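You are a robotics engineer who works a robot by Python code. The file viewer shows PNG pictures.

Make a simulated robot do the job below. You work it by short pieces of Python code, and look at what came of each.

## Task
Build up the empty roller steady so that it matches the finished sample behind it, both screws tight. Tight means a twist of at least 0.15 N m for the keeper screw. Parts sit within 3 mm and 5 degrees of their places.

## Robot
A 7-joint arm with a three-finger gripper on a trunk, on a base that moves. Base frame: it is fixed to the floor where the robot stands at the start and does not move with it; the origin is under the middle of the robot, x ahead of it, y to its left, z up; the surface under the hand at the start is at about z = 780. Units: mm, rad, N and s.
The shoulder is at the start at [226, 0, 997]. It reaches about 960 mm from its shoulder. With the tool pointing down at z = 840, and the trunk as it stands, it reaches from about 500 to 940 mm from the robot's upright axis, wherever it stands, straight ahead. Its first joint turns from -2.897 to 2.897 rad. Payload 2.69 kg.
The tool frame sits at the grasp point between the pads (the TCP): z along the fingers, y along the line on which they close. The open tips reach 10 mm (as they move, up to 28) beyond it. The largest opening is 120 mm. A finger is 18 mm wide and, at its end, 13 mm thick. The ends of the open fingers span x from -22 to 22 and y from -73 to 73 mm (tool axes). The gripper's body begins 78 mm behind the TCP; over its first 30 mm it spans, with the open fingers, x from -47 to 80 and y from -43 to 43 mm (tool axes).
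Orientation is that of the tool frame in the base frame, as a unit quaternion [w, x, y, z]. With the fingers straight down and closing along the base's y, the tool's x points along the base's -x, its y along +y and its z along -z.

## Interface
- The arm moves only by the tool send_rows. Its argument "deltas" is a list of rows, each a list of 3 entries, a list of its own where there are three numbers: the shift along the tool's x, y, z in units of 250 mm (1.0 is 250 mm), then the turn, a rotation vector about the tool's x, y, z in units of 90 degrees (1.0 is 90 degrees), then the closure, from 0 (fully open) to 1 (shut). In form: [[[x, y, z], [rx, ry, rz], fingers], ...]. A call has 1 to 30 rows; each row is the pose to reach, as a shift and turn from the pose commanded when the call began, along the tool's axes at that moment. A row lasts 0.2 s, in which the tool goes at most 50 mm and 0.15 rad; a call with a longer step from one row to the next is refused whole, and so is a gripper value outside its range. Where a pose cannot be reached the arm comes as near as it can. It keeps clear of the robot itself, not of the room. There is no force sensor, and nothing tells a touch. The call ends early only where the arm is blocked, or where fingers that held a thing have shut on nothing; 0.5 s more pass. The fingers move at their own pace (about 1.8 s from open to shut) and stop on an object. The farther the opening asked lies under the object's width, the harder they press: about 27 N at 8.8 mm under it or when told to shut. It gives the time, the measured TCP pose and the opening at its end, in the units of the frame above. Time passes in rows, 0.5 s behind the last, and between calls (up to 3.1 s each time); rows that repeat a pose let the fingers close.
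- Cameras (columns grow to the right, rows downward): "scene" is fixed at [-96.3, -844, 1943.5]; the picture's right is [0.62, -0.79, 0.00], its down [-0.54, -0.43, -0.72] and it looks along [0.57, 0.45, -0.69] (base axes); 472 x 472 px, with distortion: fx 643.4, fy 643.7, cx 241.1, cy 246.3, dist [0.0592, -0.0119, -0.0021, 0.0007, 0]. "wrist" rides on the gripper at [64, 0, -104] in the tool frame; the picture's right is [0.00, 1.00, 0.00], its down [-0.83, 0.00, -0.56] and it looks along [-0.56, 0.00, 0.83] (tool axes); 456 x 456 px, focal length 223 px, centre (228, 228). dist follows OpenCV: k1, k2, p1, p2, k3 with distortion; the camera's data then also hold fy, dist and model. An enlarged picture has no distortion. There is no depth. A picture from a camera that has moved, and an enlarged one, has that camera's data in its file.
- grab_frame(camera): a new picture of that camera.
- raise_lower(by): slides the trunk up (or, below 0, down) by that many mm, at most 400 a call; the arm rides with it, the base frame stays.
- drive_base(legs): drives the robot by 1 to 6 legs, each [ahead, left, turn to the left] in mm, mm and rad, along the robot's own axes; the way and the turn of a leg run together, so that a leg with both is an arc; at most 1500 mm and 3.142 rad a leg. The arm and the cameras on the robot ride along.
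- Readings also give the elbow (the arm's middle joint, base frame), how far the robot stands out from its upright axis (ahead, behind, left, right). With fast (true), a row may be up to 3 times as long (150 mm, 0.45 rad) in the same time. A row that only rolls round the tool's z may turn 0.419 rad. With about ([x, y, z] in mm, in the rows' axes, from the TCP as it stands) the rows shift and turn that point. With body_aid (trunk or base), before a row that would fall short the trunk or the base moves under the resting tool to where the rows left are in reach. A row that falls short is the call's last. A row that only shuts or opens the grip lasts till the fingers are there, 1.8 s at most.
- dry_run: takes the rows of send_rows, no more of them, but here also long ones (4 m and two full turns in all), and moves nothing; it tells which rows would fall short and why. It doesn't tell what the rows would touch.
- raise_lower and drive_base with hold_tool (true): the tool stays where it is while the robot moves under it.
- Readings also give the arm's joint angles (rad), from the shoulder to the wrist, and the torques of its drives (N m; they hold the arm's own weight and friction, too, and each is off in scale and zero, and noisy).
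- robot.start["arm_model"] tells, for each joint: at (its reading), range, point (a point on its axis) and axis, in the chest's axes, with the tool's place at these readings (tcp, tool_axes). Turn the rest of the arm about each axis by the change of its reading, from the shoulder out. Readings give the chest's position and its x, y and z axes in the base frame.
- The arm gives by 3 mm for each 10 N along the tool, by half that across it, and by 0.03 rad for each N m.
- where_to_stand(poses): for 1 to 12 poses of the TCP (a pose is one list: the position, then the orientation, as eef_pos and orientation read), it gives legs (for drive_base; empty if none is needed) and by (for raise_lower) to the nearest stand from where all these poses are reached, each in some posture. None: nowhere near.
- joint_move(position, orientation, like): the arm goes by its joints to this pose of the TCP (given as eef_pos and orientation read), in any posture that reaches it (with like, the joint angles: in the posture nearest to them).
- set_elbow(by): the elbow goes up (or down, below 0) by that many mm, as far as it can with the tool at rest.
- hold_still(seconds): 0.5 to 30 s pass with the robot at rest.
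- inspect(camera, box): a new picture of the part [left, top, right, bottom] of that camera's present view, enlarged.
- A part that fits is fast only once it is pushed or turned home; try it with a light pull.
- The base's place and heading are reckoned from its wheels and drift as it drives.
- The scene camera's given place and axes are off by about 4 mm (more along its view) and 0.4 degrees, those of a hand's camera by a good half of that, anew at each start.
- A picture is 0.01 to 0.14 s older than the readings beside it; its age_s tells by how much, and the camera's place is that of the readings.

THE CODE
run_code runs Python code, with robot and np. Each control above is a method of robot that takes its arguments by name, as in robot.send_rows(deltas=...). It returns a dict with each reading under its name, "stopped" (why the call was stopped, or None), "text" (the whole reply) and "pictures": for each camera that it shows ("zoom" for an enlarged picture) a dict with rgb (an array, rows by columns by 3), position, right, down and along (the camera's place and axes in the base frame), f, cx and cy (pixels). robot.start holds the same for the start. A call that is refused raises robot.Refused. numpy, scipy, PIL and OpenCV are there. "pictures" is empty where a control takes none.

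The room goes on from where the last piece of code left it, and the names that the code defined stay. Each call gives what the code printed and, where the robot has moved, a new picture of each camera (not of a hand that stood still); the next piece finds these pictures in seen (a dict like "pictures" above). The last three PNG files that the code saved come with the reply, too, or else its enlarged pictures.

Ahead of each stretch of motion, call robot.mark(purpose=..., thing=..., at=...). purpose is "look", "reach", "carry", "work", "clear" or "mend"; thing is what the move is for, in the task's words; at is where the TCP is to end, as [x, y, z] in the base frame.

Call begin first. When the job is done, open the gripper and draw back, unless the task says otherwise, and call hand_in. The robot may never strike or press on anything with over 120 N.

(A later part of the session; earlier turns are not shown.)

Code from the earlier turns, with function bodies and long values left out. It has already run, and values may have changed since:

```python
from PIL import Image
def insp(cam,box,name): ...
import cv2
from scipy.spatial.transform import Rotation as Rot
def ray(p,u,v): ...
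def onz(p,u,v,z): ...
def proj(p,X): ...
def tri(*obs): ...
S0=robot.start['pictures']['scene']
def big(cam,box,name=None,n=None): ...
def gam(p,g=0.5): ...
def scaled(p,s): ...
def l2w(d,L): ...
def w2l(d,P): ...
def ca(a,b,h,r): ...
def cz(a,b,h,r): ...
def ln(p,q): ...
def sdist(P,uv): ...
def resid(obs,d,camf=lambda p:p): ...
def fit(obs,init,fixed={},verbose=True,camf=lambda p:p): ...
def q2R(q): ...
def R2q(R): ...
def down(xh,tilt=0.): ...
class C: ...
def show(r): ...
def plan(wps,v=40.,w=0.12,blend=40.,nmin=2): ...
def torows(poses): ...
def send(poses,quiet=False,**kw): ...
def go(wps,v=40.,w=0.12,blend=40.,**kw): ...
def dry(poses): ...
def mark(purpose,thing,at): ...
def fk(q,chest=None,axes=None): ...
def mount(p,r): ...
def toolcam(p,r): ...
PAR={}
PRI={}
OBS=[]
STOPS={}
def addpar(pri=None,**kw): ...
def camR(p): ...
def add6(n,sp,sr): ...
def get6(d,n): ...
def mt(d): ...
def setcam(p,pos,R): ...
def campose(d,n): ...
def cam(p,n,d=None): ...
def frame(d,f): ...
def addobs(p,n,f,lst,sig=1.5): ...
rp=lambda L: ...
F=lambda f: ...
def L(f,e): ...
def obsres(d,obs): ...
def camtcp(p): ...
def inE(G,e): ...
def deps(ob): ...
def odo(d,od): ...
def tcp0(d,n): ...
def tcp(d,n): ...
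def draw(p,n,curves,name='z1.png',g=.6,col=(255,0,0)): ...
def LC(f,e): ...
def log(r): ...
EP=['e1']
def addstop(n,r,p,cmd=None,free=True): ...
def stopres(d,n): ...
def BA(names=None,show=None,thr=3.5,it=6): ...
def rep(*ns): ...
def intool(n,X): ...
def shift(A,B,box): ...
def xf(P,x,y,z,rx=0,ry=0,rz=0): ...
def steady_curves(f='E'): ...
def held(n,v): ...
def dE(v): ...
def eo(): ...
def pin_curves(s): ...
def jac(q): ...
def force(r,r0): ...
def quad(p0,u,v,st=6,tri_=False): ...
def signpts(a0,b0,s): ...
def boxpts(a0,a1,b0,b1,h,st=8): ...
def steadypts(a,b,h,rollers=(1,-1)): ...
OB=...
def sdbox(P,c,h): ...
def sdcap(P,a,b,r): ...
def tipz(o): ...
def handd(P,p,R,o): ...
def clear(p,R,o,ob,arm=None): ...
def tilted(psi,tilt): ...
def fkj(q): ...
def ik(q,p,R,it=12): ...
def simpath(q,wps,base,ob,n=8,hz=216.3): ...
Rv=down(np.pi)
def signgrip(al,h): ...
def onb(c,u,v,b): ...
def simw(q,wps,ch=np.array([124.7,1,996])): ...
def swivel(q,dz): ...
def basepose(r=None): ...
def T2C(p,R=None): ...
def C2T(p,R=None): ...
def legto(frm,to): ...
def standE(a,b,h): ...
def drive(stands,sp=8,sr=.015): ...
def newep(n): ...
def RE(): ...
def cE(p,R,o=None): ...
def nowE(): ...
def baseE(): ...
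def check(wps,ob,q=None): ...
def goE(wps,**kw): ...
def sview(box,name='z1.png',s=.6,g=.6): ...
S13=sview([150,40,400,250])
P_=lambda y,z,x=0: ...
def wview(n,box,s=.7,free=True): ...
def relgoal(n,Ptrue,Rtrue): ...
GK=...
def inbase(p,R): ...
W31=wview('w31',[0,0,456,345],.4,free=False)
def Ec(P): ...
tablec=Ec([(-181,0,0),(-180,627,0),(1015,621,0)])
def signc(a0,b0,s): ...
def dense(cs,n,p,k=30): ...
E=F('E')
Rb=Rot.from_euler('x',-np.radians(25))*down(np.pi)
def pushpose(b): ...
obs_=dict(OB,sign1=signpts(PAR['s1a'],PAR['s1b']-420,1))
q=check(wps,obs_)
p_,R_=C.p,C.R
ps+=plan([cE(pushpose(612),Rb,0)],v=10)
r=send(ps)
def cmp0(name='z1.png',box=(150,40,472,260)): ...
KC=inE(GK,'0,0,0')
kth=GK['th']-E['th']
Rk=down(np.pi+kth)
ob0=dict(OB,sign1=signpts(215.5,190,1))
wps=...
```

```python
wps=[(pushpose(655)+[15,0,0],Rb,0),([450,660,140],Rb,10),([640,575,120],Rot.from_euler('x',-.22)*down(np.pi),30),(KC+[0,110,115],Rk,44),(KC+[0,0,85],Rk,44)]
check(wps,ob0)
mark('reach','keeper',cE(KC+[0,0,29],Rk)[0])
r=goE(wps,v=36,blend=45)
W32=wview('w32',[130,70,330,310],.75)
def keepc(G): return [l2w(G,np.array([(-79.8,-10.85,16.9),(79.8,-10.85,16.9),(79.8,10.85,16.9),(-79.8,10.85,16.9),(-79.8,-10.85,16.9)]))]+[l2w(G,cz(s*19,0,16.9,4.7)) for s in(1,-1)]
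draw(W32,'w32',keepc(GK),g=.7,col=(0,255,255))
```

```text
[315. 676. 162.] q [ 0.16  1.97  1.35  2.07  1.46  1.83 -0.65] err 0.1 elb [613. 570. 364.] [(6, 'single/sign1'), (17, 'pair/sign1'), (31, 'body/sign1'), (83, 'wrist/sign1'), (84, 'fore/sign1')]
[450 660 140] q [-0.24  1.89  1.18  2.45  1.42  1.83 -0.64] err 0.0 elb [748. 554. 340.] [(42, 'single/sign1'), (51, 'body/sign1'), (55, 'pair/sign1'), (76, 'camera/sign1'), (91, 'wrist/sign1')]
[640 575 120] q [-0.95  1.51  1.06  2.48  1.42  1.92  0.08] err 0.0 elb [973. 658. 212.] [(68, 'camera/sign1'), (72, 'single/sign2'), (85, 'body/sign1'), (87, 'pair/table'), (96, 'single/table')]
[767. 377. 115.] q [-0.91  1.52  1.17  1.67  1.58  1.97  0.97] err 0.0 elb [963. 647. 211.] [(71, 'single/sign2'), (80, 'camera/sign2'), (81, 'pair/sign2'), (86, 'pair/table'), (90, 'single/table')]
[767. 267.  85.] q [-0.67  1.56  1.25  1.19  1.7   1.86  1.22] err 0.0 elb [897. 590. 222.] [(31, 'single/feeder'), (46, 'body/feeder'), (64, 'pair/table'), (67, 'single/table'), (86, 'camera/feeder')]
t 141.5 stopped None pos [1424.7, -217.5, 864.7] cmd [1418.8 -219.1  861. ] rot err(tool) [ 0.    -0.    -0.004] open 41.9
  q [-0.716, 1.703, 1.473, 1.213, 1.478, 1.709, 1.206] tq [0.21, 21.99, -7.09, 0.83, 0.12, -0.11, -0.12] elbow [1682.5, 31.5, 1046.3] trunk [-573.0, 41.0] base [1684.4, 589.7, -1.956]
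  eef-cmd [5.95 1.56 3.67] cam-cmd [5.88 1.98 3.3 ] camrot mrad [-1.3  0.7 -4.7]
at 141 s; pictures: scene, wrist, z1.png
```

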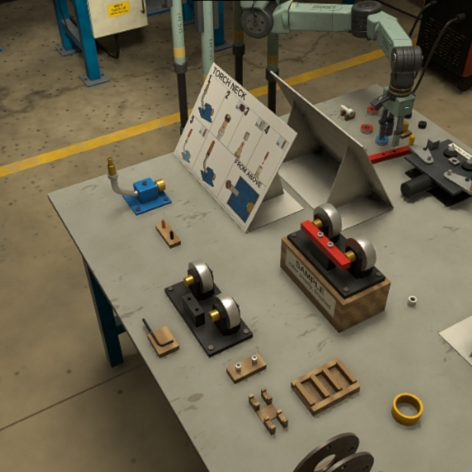

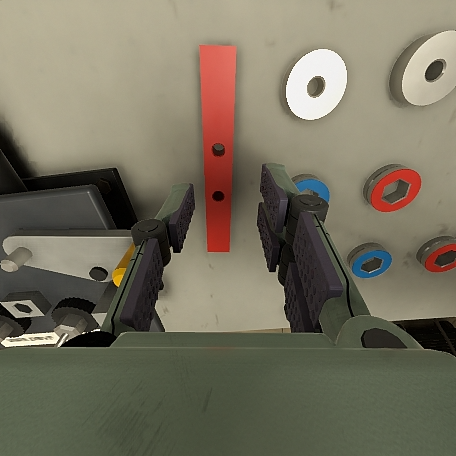

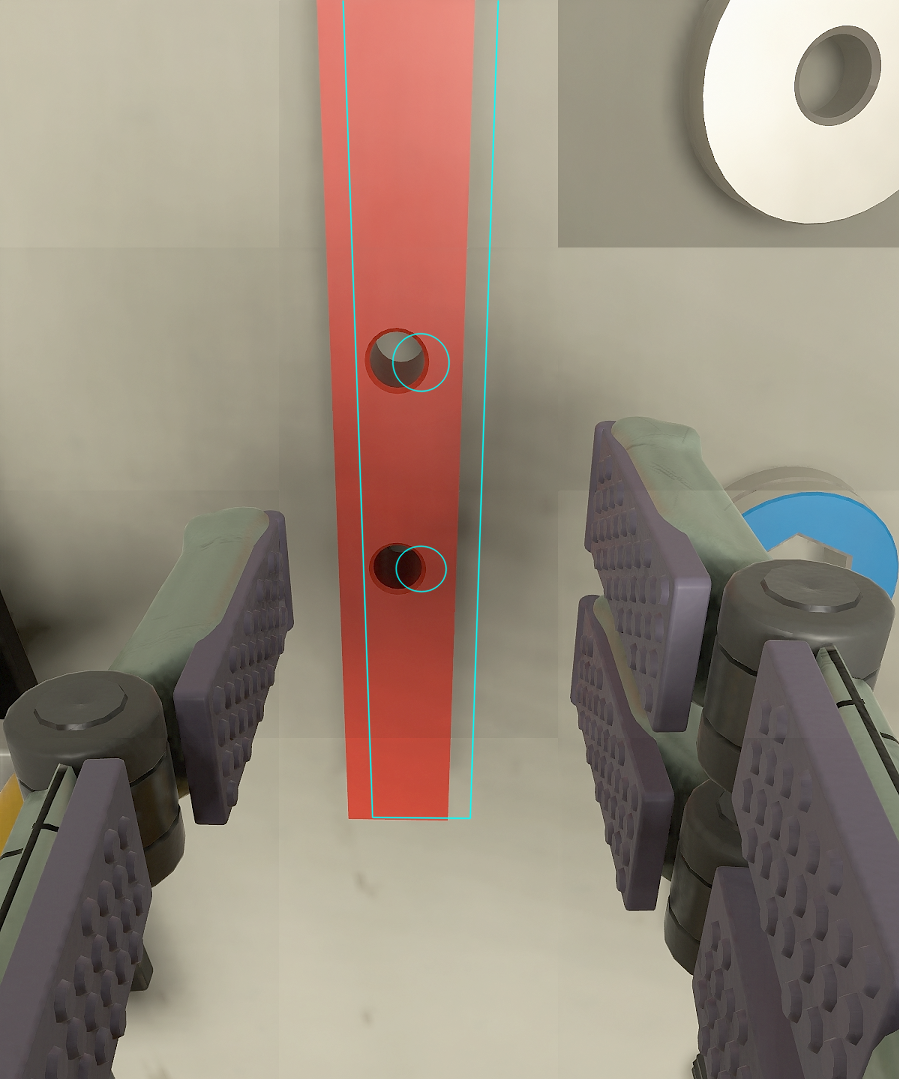

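```python
c=cam(W32,'w32');wf=cam(robot.grab_frame(camera='wrist')['pictures']['wrist'],'w32')
GK2=fit([(c,'-19,0,kh',(397,362)),(c,'19,0,kh',(397.5,569.5)),(c,'kb,-kw,kh',(348,819)),(c,'kb,kw,kh',(448,820)),(c,'ln((-80,kw,kh),(80,kw,kh))',[(475,2)]),(c,'ln((-80,-kw,kh),(80,-kw,kh))',[(318,2)])],dict(X=GK['X'],Y=GK['Y'],th=GK['th'],kw=11,kh=17),dict(Z=PAR['Z'],kb=79.8))
gk,Rgk=relgoal('w32',l2w(GK2,[0,0,29.0])[0],down(GK2['th']+np.pi))
r32=C.last
r=go([(gk+[0,0,28],Rgk,42),(gk,Rgk,40)],v=12,blend=12);log(r);print(force(r,r32));r33=r
r=send([(gk,Rgk,0)]);print(force(r,r33))
Wa=big('wrist',[150,110,306,320])
mark('carry','keeper',cE([-34.65,0,84.5],Rv)[0])
r=go([(gk+[0,0,22],Rgk,0)],v=16);log(r);print(force(r,r33))
Wb=big('wrist',[150,110,306,320]);WK0=Wb
Image.fromarray(cv2.resize(np.hstack([gam(Wa,.7)[:,150:780],gam(Wb,.7)[:,150:780]]),None,fx=.7,fy=.7)).save('z1.png')
```

```text
{'X': 1432.89, 'Y': -202.52, 'th': -0.5122, 'kw': 10.95, 'kh': 17.82} rms 0.31 max 0.46
t 143.2 stopped None pos [1420.2, -224.8, 808.4] cmd [1415.5 -225.2  805.2] rot err(tool) [ 0.001  0.002 -0.002] open 39.2
  q [-0.702, 1.632, 1.527, 1.203, 1.529, 1.634, 1.23] tq [0.87, 20.03, -6.03, 0.8, 0.15, -0.14, -0.09] elbow [1675.0, 28.8, 1018.9] trunk [-573.0, 41.0] base [1684.4, 589.7, -1.956]
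  eef-cmd [4.74 0.4  3.23] cam-cmd [ 4.63 -0.14  2.99] camrot mrad [ 2.   0.3 -2. ]
[ 0.6 -0.9  3.8]
t 144.2 stopped None pos [1420.4, -224.7, 808.2] cmd [1415.5 -225.2  805.2] rot err(tool) [ 0.001  0.002 -0.002] open 21.9
  q [-0.702, 1.632, 1.527, 1.201, 1.529, 1.634, 1.23] tq [1.22, 20.84, -6.36, 0.85, 0.01, -0.12, -0.06] elbow [1675.5, 28.4, 1019.6] trunk [-573.0, 41.0] base [1684.4, 589.7, -1.956]
[ 0.4  0.1 -1.4]
t 145.2 stopped None pos [1420.7, -225.6, 828.6] cmd [1415.5 -225.2  827.2] rot err(tool) [ 0.001  0.002 -0.002] open 21.9
  q [-0.698, 1.662, 1.51, 1.19, 1.508, 1.66, 1.236] tq [0.85, 23.18, -8.27, 0.55, 0.03, -0.02, -0.1] elbow [1673.8, 29.1, 1030.6] trunk [-573.0, 41.0] base [1684.4, 589.7, -1.956]
  eef-cmd [ 5.24 -0.4   1.43] cam-cmd [ 4.08 -0.13  1.85] camrot mrad [ 0.4  0.9 -2.6]
[ 0.   0.3 -6.2]
at 145 s; pictures: scene, wrist, z1.png
```

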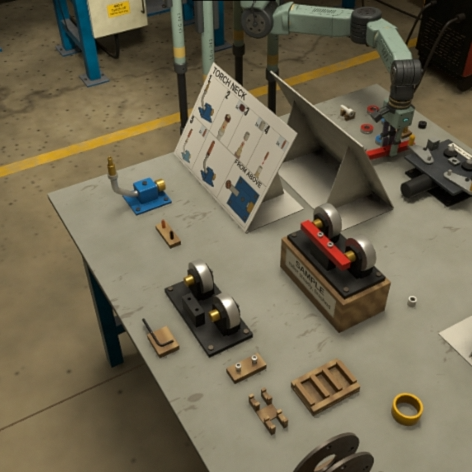

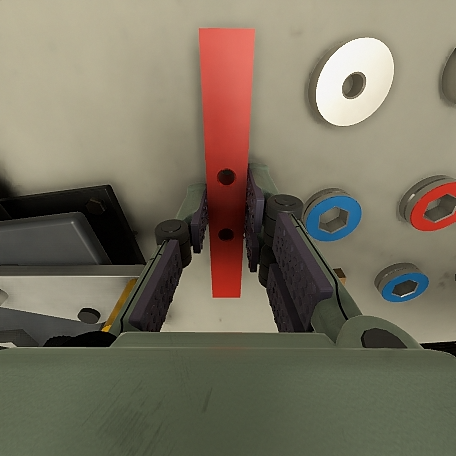

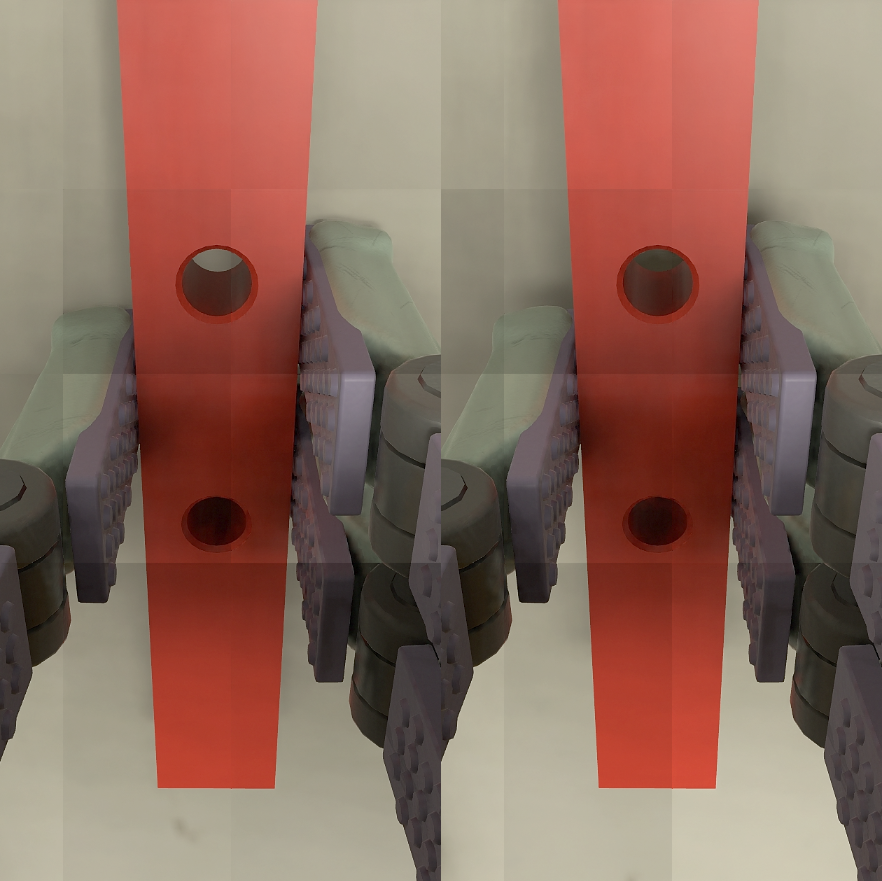

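```python
p0,R0=nowE()
wps=[(p0+[0,15,50],R0,0),([760,520,105],Rv,0),([600,600,115],Rv,0),([400,790,135],Rv,0)]
check([(p,R,22) for p,R,o in wps],ob0)
allp=np.vstack([ob0['sign1'],ob0['sign2']])
ps=plan([cE(*w) for w in wps],v=22,blend=45)
dm=[]
for p,R,o in ps:
    P,Q=C2T(p+eo(),R);P=w2l(E,P)[0];Q=RE().inv()*Q;dm.append(sdbox(Q.inv().apply(allp-P),[0,0,20],[80,11,9]).min())
print('keeper clearance',np.round(dm))
```

```text
[767. 275. 101.] q [-0.72  1.73  1.46  1.22  1.46  1.73  1.22] err 0.0 elb [907. 603. 276.] [(28, 'body/feeder'), (36, 'single/feeder'), (40, 'pair/table'), (45, 'single/table'), (70, 'camera/feeder')]
[760 520 105] q [-1.27  1.72  1.29  2.18  1.28  1.71  0.63] err 0.0 elb [1026.  757.  279.] [(78, 'pair/table'), (80, 'single/feeder'), (81, 'single/table'), (86, 'body/feeder'), (125, 'pair/feeder')]
[600 600 115] q [-0.94  1.86  1.23  2.38  1.13  1.59  0.09] err 0.0 elb [955. 665. 330.] [(78, 'pair/table'), (79, 'single/table'), (81, 'single/sign2'), (82, 'body/sign2'), (83, 'camera/sign2')]
[400 790 135] q [-0.12  2.16  1.27  2.33  0.94  1.36 -0.66] err 0.0 elb [700. 595. 425.] [(80, 'camera/sign1'), (90, 'pair/table'), (90, 'single/table'), (95, 'body/sign2'), (100, 'body/sign1')]
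keeper clearance [ 67.  75.  83.  87.  87.  87.  87.  86.  86.  86.  86.  85.  85.  81.  76.  70.  63.  60.  62.  70.  79.  89. 101. 113. 122. 115. 111. 112. 116.
 125. 136. 138. 142. 150. 159. 167. 171.]
at 145 s; pictures: none, as the robot has not moved
```

```python
wps[-1]=([420,770,120],Rv,0)
r=goE(wps,v=27,blend=45)
Wb=big('wrist',[150,110,306,320]);s=shift(WK0,Wb,(390,340,530,470));s2=shift(WK0,Wb,(365,1080,555,1150));print(s,s2)
if max(abs(s[0]),abs(s[1]),abs(s2[1]))<=1:
    r=drive([(-240,1115,-np.pi/2),(-650,705,0),(-675,20,0)],sp=30,sr=.04);log(r)
    for c_ in 'xyz': PRI[EP[0]+'_'+c_]=(0,8)
    Wb=big('wrist',[150,110,306,320]);print(shift(WK0,Wb,(390,340,530,470)),shift(WK0,Wb,(365,1080,555,1150)))
```

```text
t 151.4 stopped None pos [1300.3, 379.7, 899.2] cmd [1294.6  379.8  896.3] rot err(tool) [-0.    -0.002  0.005] open 21.9
  q [-0.122, 1.909, 1.218, 2.393, 1.087, 1.55, -0.735] tq [0.33, 10.38, -6.15, -3.16, 0.12, -0.18, -0.07] elbow [1476.5, 68.9, 1128.3] trunk [-573.0, 41.0] base [1684.4, 589.7, -1.956]
  eef-cmd [ 5.69 -0.12  2.87] cam-cmd [5.49 0.39 3.72] camrot mrad [ 0.3 -2.7  3.3]
(-91, 175, 0.69) (0, 0, 0.96)
at 151 s; pictures: scene, wrist, 906_zoom.png, 907_zoom.png, 908_zoom.png
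```

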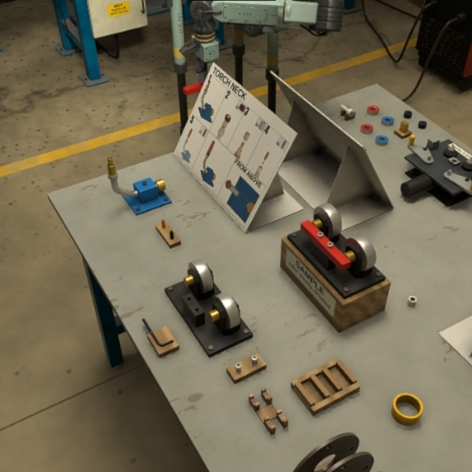

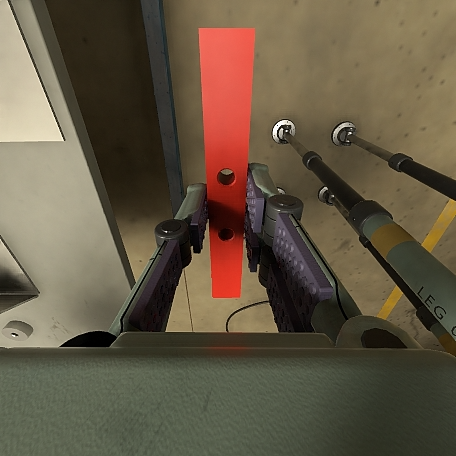

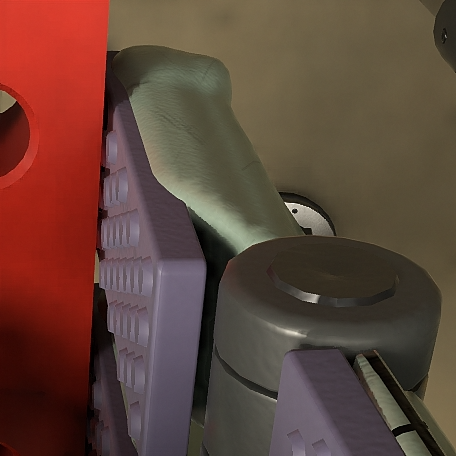

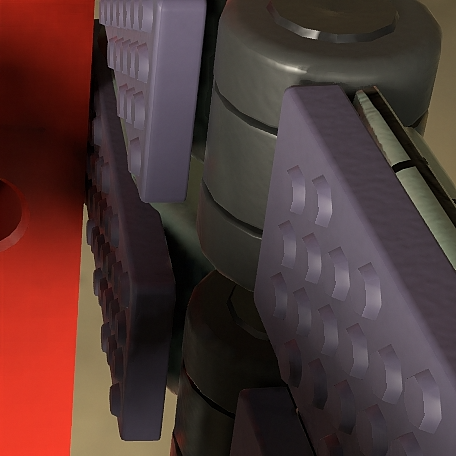

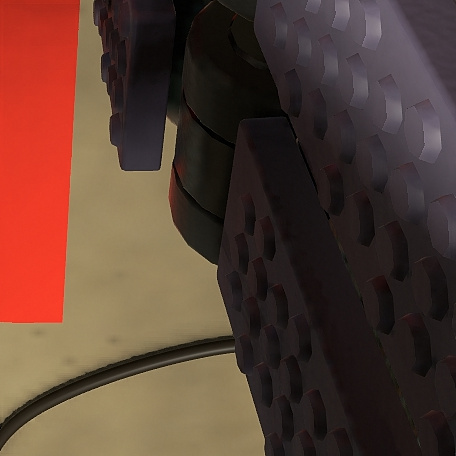

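```python
r=drive([(-240,1115,-np.pi/2),(-650,705,0),(-675,20,0)],sp=30,sr=.04);log(r)
for c_ in 'xyz': PRI[EP[0]+'_'+c_]=(0,8)
W33=wview('w33',[0,130,200,345],.8);draw(W33,'w33',dense(steady_curves()[:2]+[tablec],'w33',W33)+[LC('B','sp,0,st'),LC('B','-sp,0,st')],g=.6)
```

```text
[[  -7.545 -932.291   -0.014]
 [   0.    -644.026    1.571]
 [ -25.    -685.       0.   ]]
time: 169.4
eef_pos: [186.4, -281.8, 898.0]
orientation: [0.001, -0.542, 0.84, 0.0]
opening: 21.9
joint angles: [-0.122, 1.909, 1.22, 2.393, 1.087, 1.55, -0.735]
joint torques: [0.4, 10.61, -6.47, -3.18, 0.02, -0.16, -0.06]
elbow: [502.5, -108.7, 1126.2]
trunk travel left (down, up): [-572.0, 41.0]
robot x, y, heading: [-13.9, 108.3, -0.405]
stands out: [641.0, 306.0, 306.0, 363.0]
chest position: [98.9, 54.9, 995.6]
chest axes: [[0.9188, -0.3946, -0.0005], [0.3946, 0.9188, 0.0], [0.0005, -0.0003, 1.0]]
cut short: leg 2
t 169.4 stopped None pos [186.4, -281.8, 898.0] cmd [ 188.2 -285.6  896.3] rot err(tool) [ 0.001 -0.002  0.005] open 21.9
  q [-0.122, 1.909, 1.22, 2.393, 1.087, 1.55, -0.735] tq [0.4, 10.61, -6.47, -3.18, 0.02, -0.16, -0.06] elbow [502.5, -108.7, 1126.2] trunk [-572.0, 41.0] base [-13.9, 108.3, -0.405]
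aimed [ -0.887 113.709  -0.4  ]
  eef-cmd [-1.82  3.77  1.67] cam-cmd [-2.6   2.11  2.03] camrot mrad [-1.  -1.3  6.3]
at 169 s; pictures: scene, wrist, z1.png
```

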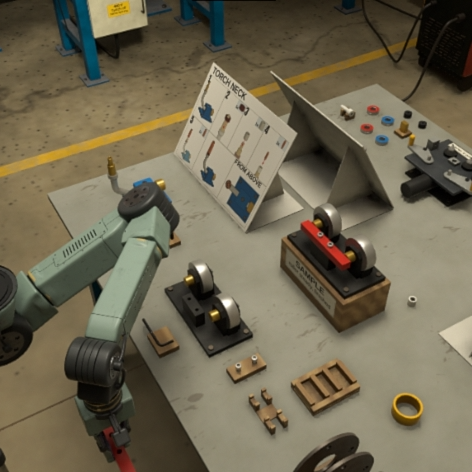

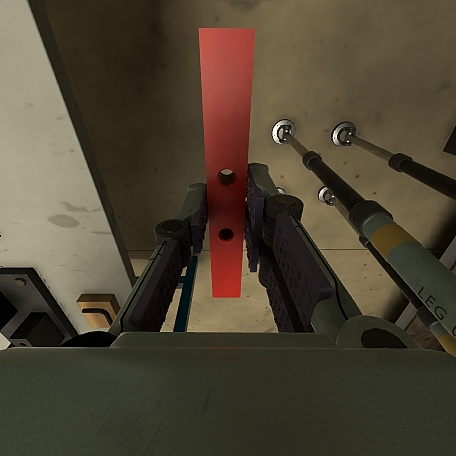

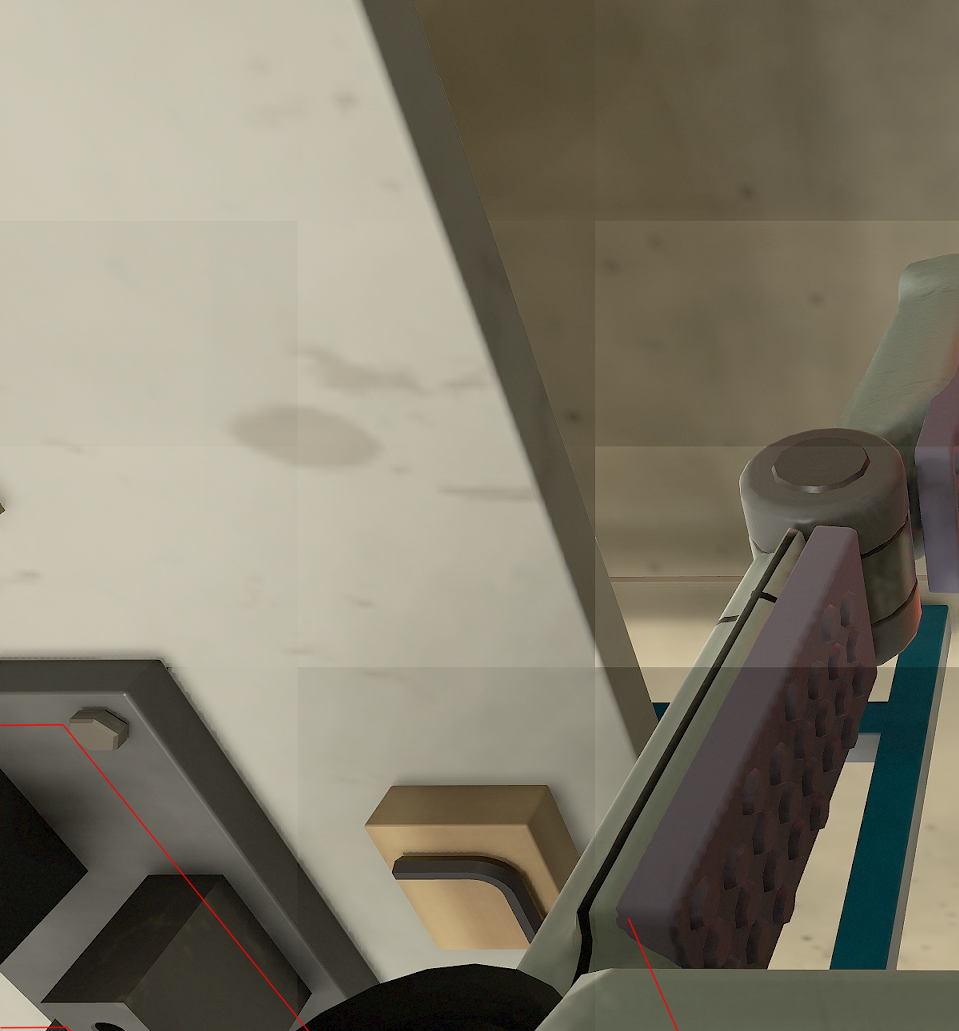

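```python
addpar(3,ta=-181)
addobs(W33,'w33','E',[('-pa,-pb,0',(162,659)),('-pa,-pb,ph',(127,694)),('-ba,-bb,bh',(93,736)),('ka-qw,-qb,ph',(222,875)),('ka+qw,-qb,ph',(149,875)),('ka-qw,-qb,k1',(122,1003)),('ka+qw,-qb,k1',(41,1002)),('c1,-rb-cb,ph',(88,872)),('ln((ta,-420,0),(ta,0,0))',[(360,2),(640,750)]),('ln((-pa,-pb,0),(-pa,pb,0))',[(378,978)])],1.6)
BA(show='o4X o4Y o4th eo4_ ta',it=10);E=F('E');print(nowE()[0],baseE())
Rke=down(-np.pi/2)
ka=PAR['ka']
wps=[([-150,-90,135],Rke,0),([ka-2,0,128],Rke,0),([ka-2,0,112],Rke,0)]
check([(p,R,22) for p,R,o in wps]+[([ka,0,84.5],Rke,30)],ob0)
mark('carry','keeper',cE([ka,0,84.5],Rke)[0])
wps[-1]=([ka-2,0,116],Rke,0)
r=goE(wps,v=27,blend=45);r34=r
W34=wview('w34',[90,10,330,310],.72);draw(W34,'w34',dense(steady_curves()[:2],'w34',W34),g=.5,col=(0,255,255))
```

```text
o4X=24.70(1.70), o4Y=-23.21(1.78), o4th=0.0364(0.0030), eo4_x=-2.05(0.82), eo4_y=2.96(0.83), eo4_z=2.46(0.75), ta=-183.91(0.76) rms 2.69
  outlier w33 c1,-rb-cb,ph [ -93.8 -110.9]
[-325.399 -262.855  118.972] (np.float64(-663.5200643147087), np.float64(17.348908376706163), np.float64(0.0007573739533920376))
[-150  -90  135] q [-0.8   1.63  1.09  2.34  1.18  1.86 -0.05] err 0.0 elb [-167.  252.  255.] [(102, 'single/table'), (105, 'pair/table'), (106, 'single/steady'), (130, 'pair/steady'), (152, 'elbow/torch')]
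[-37.   0. 128.] q [-0.94  1.55  1.15  2.07  1.38  1.95  0.41] err 0.0 elb [-201.  290.  223.] [(30, 'single/steady'), (44, 'pair/steady'), (100, 'pair/table'), (100, 'single/table'), (103, 'body/steady')]
[-37.   0. 112.] q [-0.95  1.53  1.18  2.08  1.41  1.94  0.42] err 0.0 elb [-203.  292.  214.] [(24, 'single/steady'), (28, 'pair/steady'), (84, 'pair/table'), (84, 'single/table'), (88, 'body/steady')]
[-35.   0.  84.] q [-0.96  1.49  1.23  2.1   1.47  1.91  0.43] err 0.0 elb [-207.  294.  198.] [(3, 'single/steady'), (4, 'pair/steady'), (57, 'pair/table'), (57, 'single/table'), (62, 'body/steady')]
t 173.4 stopped None pos [557.0, -156.5, 895.9] cmd [ 557.3 -158.   893.4] rot err(tool) [-0.001 -0.003  0.006] open 21.9
  q [-1.031, 1.761, 1.306, 2.075, 1.274, 1.707, 0.489] tq [0.62, 14.59, -8.7, -1.51, -0.08, 0.01, -0.14] elbow [496.0, 193.8, 1070.0] trunk [-572.0, 41.0] base [-14.0, 108.2, -0.405]
  eef-cmd [-0.28  1.53  2.54] cam-cmd [0.36 0.24 2.63] camrot mrad [-0.5 -3.1  5.5]
at 173 s; pictures: scene, wrist, z1.png
```

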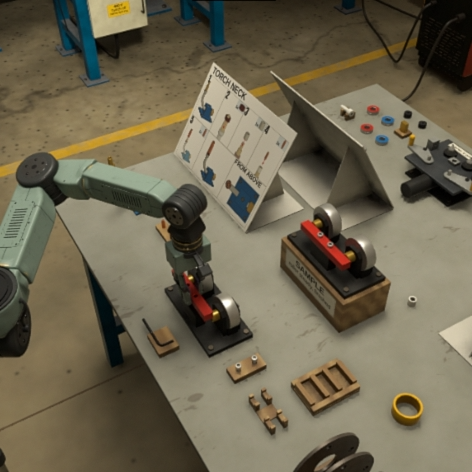

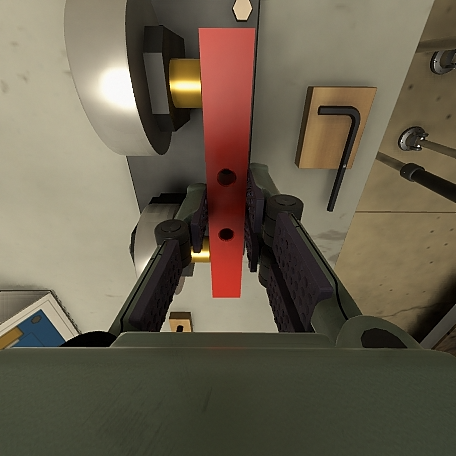

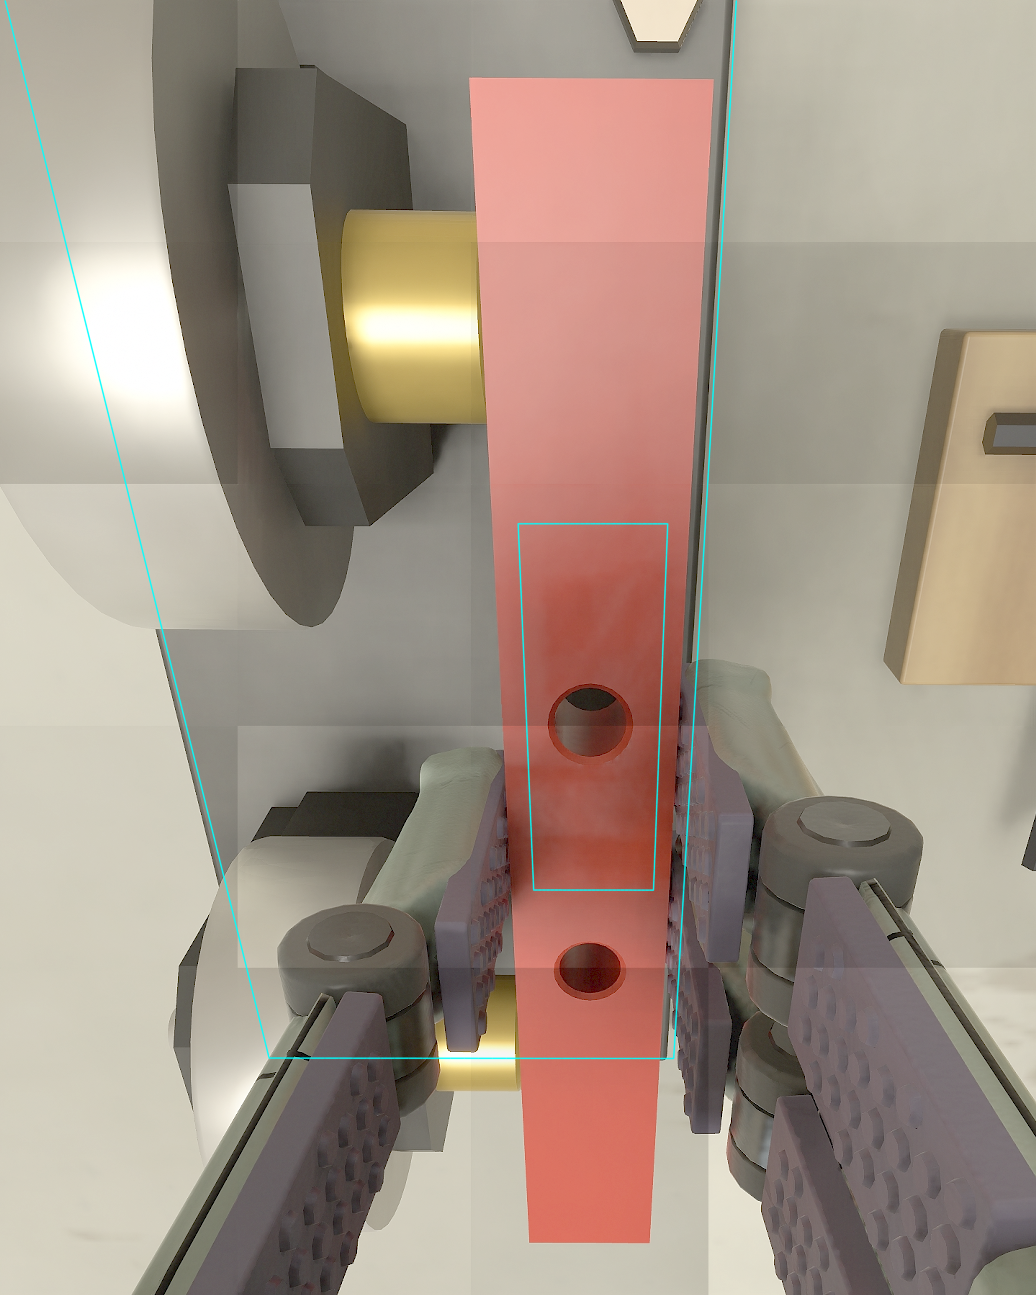

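```python
OBS[:]=[o for o in OBS if not(o[1]=='w33' and o[6]=='c1,-rb-cb,ph')]
addobs(W34,'w34','E',[('c2,-rb-cw,cs',(236,68)),('c1,-rb-cw,cs',(317,69)),('c2,-rb-ct,ch',(228,184)),('c1,-rb-ct,ch',(310,184)),('c2,-rb+ct,ch',(270,447)),('c1,-rb+ct,ch',(342,448)),('c2,-rb+cw,cs',(304,525)),('c1,-rb+cw,cs',(369,526)),('c1,-rb-cb,ph',(406,125)),('c1,-rb+cb,ph',(434,473)),
('ln((-pa,-pb,ph),(-pa,pb,ph))',[(692,655)]),('ln((pa,-pb,ph),(pa,pb,ph))',[(156,630),(218,885)]),('c4,rb-cb,ph',(271,807)),('c4,rb-cw,cs',(179,966)),('c4,rb-ct,ch',(174,1047)),('c1,rb+cw,cs',(443,1152))],1.2)
addpar(kx=0,ky=0,kz=11);addpar(.01,kry=0,krz=0)
KX=lambda e:f'xf(({e}),kx,ky,kz,0,kry,krz)'
addobs(W34,'tool',None,[(KX('kb,-kw,0'),(469.5,78)),(KX('kb,kw,0'),(713.5,80)),(KX('-kb,-kw,0'),(529,1242.5)),(KX('-kb,kw,0'),(650,1242.5)),(KX('sb,0,0'),(590.5,725)),(KX('-sb,0,0'),(590,972))],1.2)
STOPS['w34']['cs']=1
BA(show='kx ky kz kry krz kb kw k1 k2 ka sb');rep('w34')
kv=[PAR[k] for k in('kx','ky','kz')]
def kheld(n): return held(n,xf([[PAR['sb'],0,0],[-PAR['sb'],0,0],[80,0,0],[-80,0,0]],*[PAR[k] for k in('kx','ky','kz')],0,PAR['kry'],PAR['krz']))
print(kheld('w34'))
S34=sview([160,262,239,341],'z1.png',s=1.7,g=.55)
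P,R=tcp(PAR,'w34');draw(S34,'scene',[P+R.apply(xf([(PAR['kb']*a_,PAR['kw']*b_,0) for a_,b_ in[(1,1),(1,-1),(-1,-1),(-1,1),(1,1)]],*kv,0,PAR['kry'],PAR['krz']))]+steady_curves()[1:2],col=(0,255,255))
```

```text
ka=-34.64(0.07), k1=55.53(0.17), sb=18.98(0.06), kw=10.97(0.07), kb=79.82(0.21), k2=73.20(0.38), kx=-0.03(0.30), ky=0.04(0.14), kz=11.40(1.37), kry=0.0009(0.0031), krz=-0.0011(0.0013) rms 0.73
w34 fit-cmd [32.111 -0.885  2.397] fit-eef [32.395 -2.42  -0.147] rot mrad [ -0.242  -1.894 -36.657]
[[-35.832 -20.306 104.528]
 [-35.877  17.659 104.568]
 [-35.759 -81.324 104.464]
 [-35.949  78.676 104.632]]
at 173 s; pictures: z1.png
```

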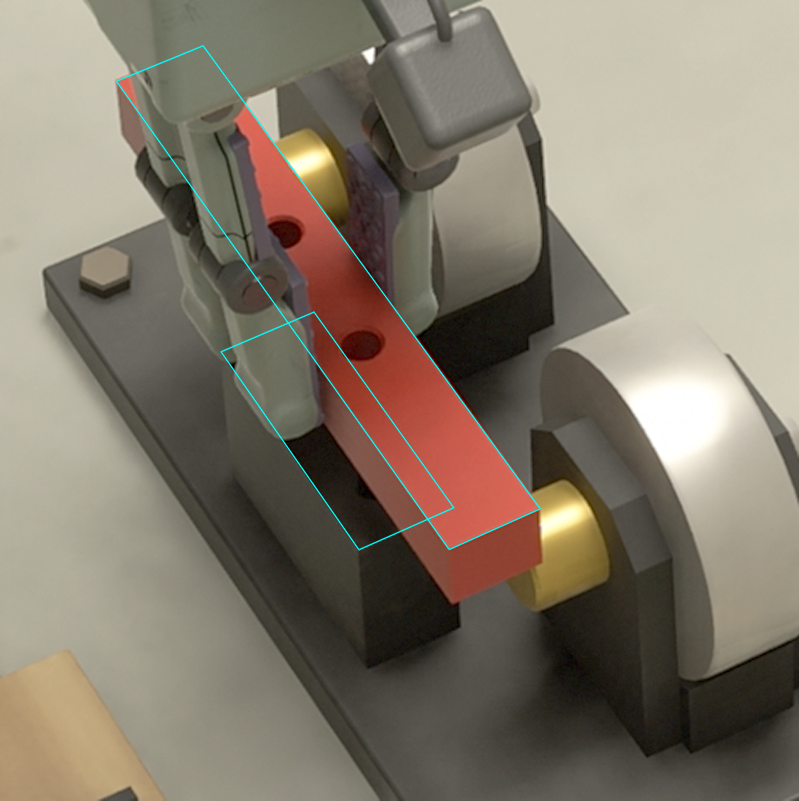

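```python
kh_=kheld('w34');d=np.array([PAR['ka'],0,PAR['k2']+1.8])-kh_[:2].mean(0)
Rkk=C.R*Rot.from_rotvec([0,.001,0]);p1=C.p+dE(d)
r=go([(p1+dE([-.5,0,20]),Rkk,0),(p1,Rkk,0)],v=7,blend=4);log(r);print(force(r,r34));r35=r
W35=wview('w35',[100,10,300,270],.8);STOPS['w35']['cs']=1
Image.fromarray(gam(W35,.5)).save('z1.png')
```

```text
t 175.1 stopped None pos [557.8, -155.9, 866.5] cmd [ 558.9 -157.2  863.8] rot err(tool) [-0.001 -0.004  0.006] open 21.9
  q [-1.038, 1.728, 1.361, 2.1, 1.328, 1.672, 0.485] tq [0.9, 14.27, -8.4, -1.2, 0.02, -0.1, -0.11] elbow [497.9, 198.4, 1059.0] trunk [-572.0, 41.0] base [-14.0, 108.2, -0.405]
  eef-cmd [-1.09  1.34  2.69] cam-cmd [0.18 0.88 3.48] camrot mrad [ 1.2 -2.4  4.8]
[ 0.7 -0.   1.2]
at 175 s; pictures: scene, wrist, z1.png
```

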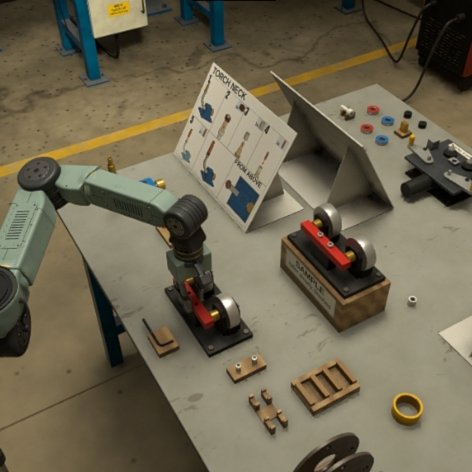

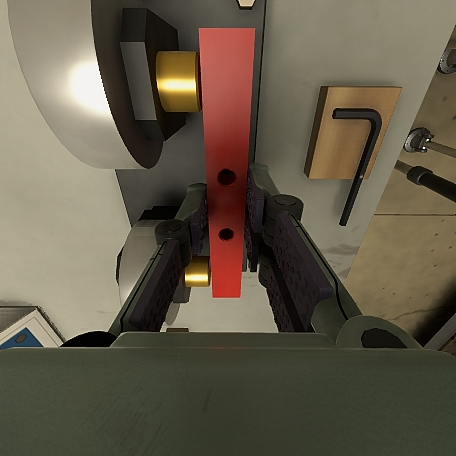

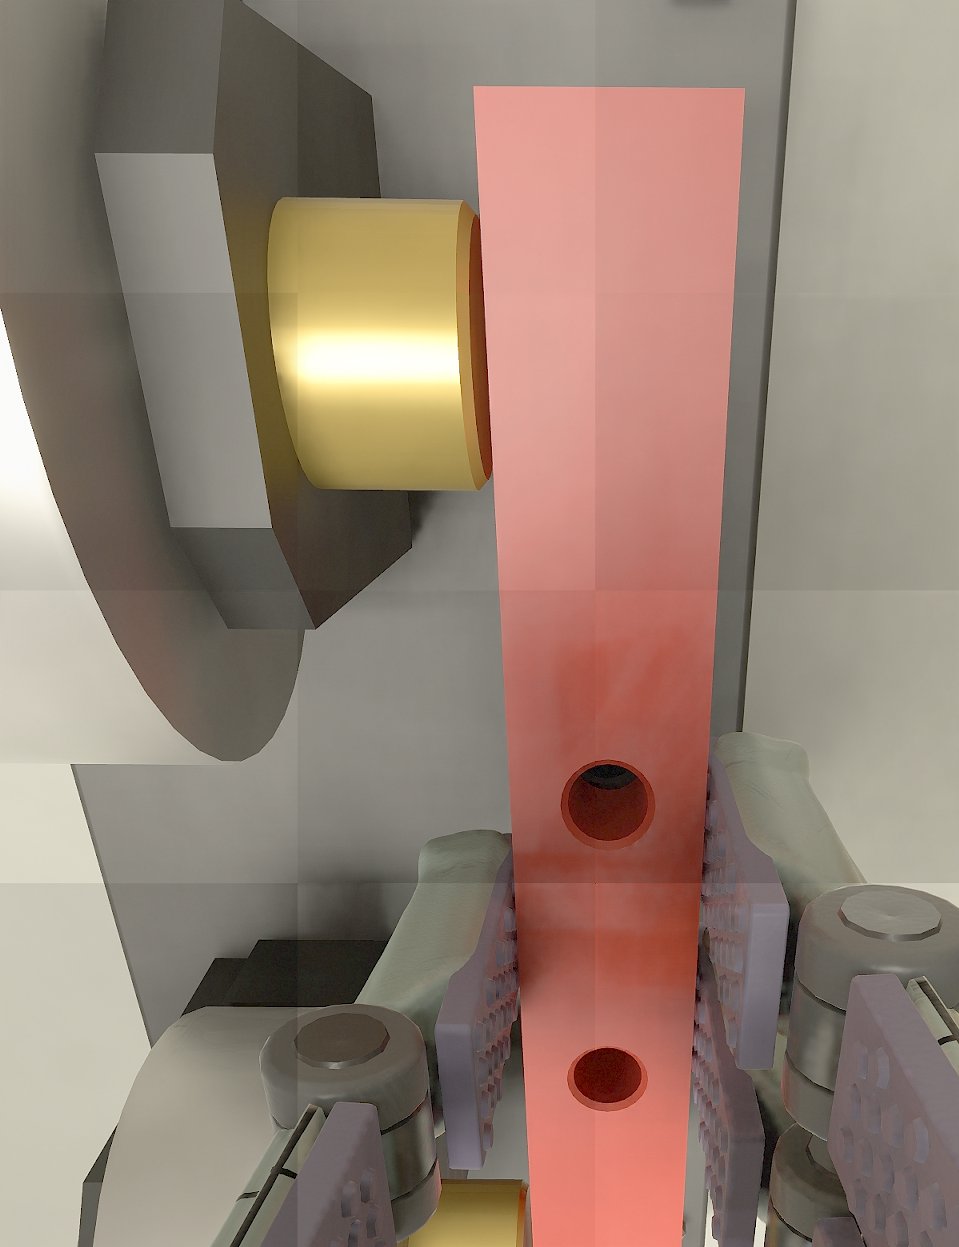

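```python
addobs(W35,'w35','E',[('c2,-rb-ct,ch',(94.5,153)),('c1,-rb-ct,ch',(213,154)),('c2,-rb+ct,ch',(171,527)),('c1,-rb+ct,ch',(272,528)),('c2,-rb+cw,cs',(228,628)),('c1,-rb+cw,cs',(315,629)),('c1,-rb-cb,ph',(372,96)),('c1,-rb+cb,ph',(412,547)),
('ln((-pa,-pb,ph),(-pa,pb,ph))',[(797,2),(743,728)]),('ln((pa,-pb,ph),(pa,pb,ph))',[(72,765),(149,1047)]),('c4,rb-cb,ph',(215,958)),('c4,rb-cw,cs',(83,1183))],1.2)
BA(show='kx ky kz');kh_=kheld('w35');print(kh_)
d=np.array([PAR['ka'],0,PAR['k2']-.9])-kh_[:2].mean(0);print(d)
assert np.abs(d[:2]).max()<1.5
r=send([(C.p+dE([d[0],d[1],d[2]*.3]),C.R,0),(C.p+dE(d),C.R,0)]);log(r);print(force(r,r35))
a=insp('wrist',[196,150,256,210],'z1.png');Image.fromarray(gam(a,.45)).save('z1.png')
```

```text
kx=-0.03(0.30), ky=0.03(0.14), kz=11.39(1.37) rms 0.72
[[-34.952 -19.314  75.957]
 [-35.038  18.652  75.988]
 [-34.814 -80.33   75.906]
 [-35.176  79.669  76.039]]
[ 0.37   0.331 -3.672]
t 175.9 stopped None pos [558.6, -155.6, 863.0] cmd [ 559.4 -157.1  860.1] rot err(tool) [-0.    -0.001  0.006] open 21.9
  q [-1.04, 1.724, 1.367, 2.101, 1.333, 1.669, 0.487] tq [0.48, 14.16, -8.07, -0.76, -0.11, -0.13, -0.05] elbow [496.6, 198.0, 1057.3] trunk [-572.0, 41.0] base [-14.0, 108.2, -0.405]
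  eef-cmd [-0.76  1.46  2.87] cam-cmd [0.36 0.45 5.07] camrot mrad [-0.2 -1.5  5.6]
[-0.6  1.1  0.5]
at 176 s; pictures: scene, wrist, z1.png
```

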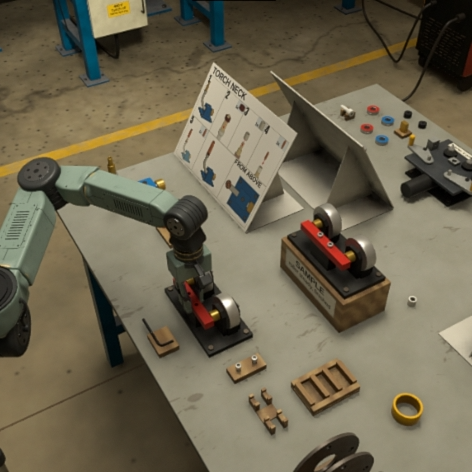

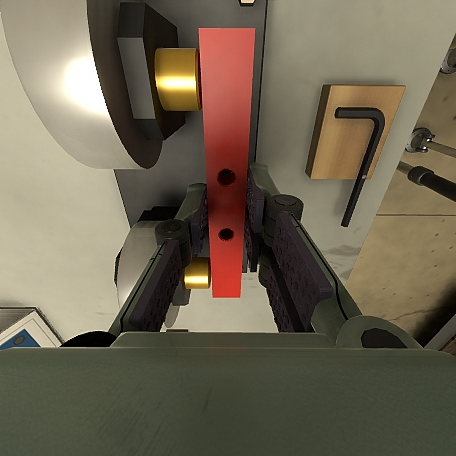

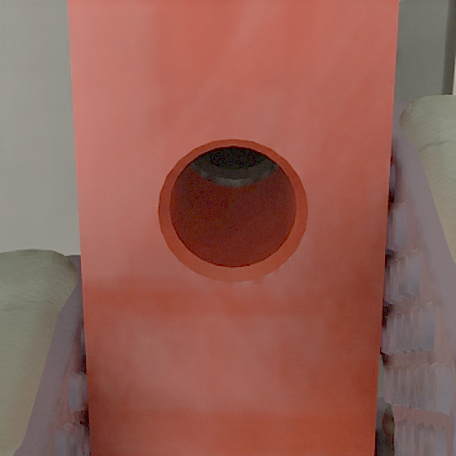

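```python
r=send([(C.p+[0,0,-1.0],C.R,0)]);print(force(r,r35))
mark('clear','keeper',C.p+[0,0,50])
r=send([(C.p,C.R,o) for o in(18,24,31)]);log(r)
a=insp('wrist',[196,150,256,210],'z1.png');Image.fromarray(gam(a,.45)).save('z1.png')
scA=w2l(E,L('B','-sp,0,st'))[0];scB=w2l(E,L('B','sp,0,st'))[0];print(scA,scB)
R0s=down(0.)
p0,R0=nowE()
wps=[(p0+[-2,0,45],R0,30),([-45,-90,145],down(-.9),26),(scA+[0,-5,85],R0s,26),(scA+[0,0,40],R0s,26)]
OB['keeper']=boxpts(-46,-23,-80,80,73.2);ob0['keeper']=OB['keeper']
check(wps,ob0)
assert r['opening']>29
mark('reach','first keeper screw',cE(scA+[0,0,17],R0s)[0])
r=goE(wps,v=28,w=.14,blend=30)
W36=wview('w36',[150,80,306,270],.9);draw(W36,'w36',[LC('B','cz(sp,0,st,6.5)'),LC('B','cz(-sp,0,st,6.5)')],'z2.png',g=.8)
S36=sview([160,262,239,341],'z3.png',s=1.7,g=.55)
```

```text
t 176.3 stopped None pos [558.6, -155.7, 863.0] cmd [ 559.4 -157.1  859.1] rot err(tool) [-0.    -0.001  0.006] open 21.9
  q [-1.04, 1.724, 1.367, 2.101, 1.335, 1.667, 0.489] tq [0.59, 13.14, -6.65, -0.55, 0.15, -0.2, -0.01] elbow [496.6, 198.0, 1057.3] trunk [-572.0, 41.0] base [-14.0, 108.2, -0.405]
[-0.3  0.3  5.1]
t 177.4 stopped None pos [558.6, -156.7, 863.2] cmd [ 559.4 -157.1  859.1] rot err(tool) [-0.    -0.001  0.006] open 31.2
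  q [-1.04, 1.721, 1.37, 2.101, 1.337, 1.665, 0.489] tq [0.52, 13.84, -7.37, -0.46, 0.0, -0.03, -0.11] elbow [498.0, 197.9, 1055.6] trunk [-572.0, 41.0] base [-14.0, 108.2, -0.405]
  eef-cmd [-0.76  0.36  4.07] cam-cmd [ 0.8  -1.1   4.43] camrot mrad [ 0.4 -2.5  6.3]
[ -22.529 -184.729   33.259] [  17.407 -184.687   33.259]
[-37.   1. 127.] q [-1.03  1.78  1.28  2.07  1.25  1.72  0.48] err 0.0 elb [-233.  299.  299.] [(2, 'single/keeper'), (5, 'pair/keeper'), (5, 'single/steady'), (6, 'pair/steady'), (60, 'pair/table')]
[-45 -90 145] q [-0.83  1.94  1.34  2.02  1.14  1.61 -0.34] err 0.0 elb [-192.  239.  352.] [(19, 'single/steady'), (28, 'single/keeper'), (29, 'pair/keeper'), (46, 'pair/steady'), (101, 'pair/table')]
[ -23. -190.  118.] q [-0.53  2.07  1.57  1.87  1.09  1.43 -1.29] err 0.0 elb [-151.  147.  387.] [(28, 'single/steady'), (38, 'single/keeper'), (48, 'pair/keeper'), (57, 'pair/steady'), (90, 'pair/table')]
[ -23. -185.   73.] q [-0.53  2.02  1.64  1.91  1.17  1.36 -1.32] err 0.0 elb [-143.  151.  369.] [(45, 'pair/table'), (45, 'single/table'), (52, 'single/steady'), (69, 'single/keeper'), (77, 'body/steady')]
t 181.2 stopped None pos [494.2, -332.2, 852.4] cmd [ 497.  -332.4  850.4] rot err(tool) [0.005 0.003 0.006] open 27.8
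  q [-0.539, 1.892, 1.552, 1.92, 1.262, 1.484, -1.358] tq [0.34, 14.67, -7.27, -0.96, 0.04, -0.11, -0.09] elbow [535.9, 24.8, 1111.4] trunk [-572.0, 41.0] base [-14.0, 108.2, -0.405]
  eef-cmd [-2.77  0.23  2.  ] cam-cmd [-0.72 -1.03  2.36] camrot mrad [4.9 0.2 6.5]
at 181 s; pictures: scene, wrist, z1.png, z2.png, z3.png
```

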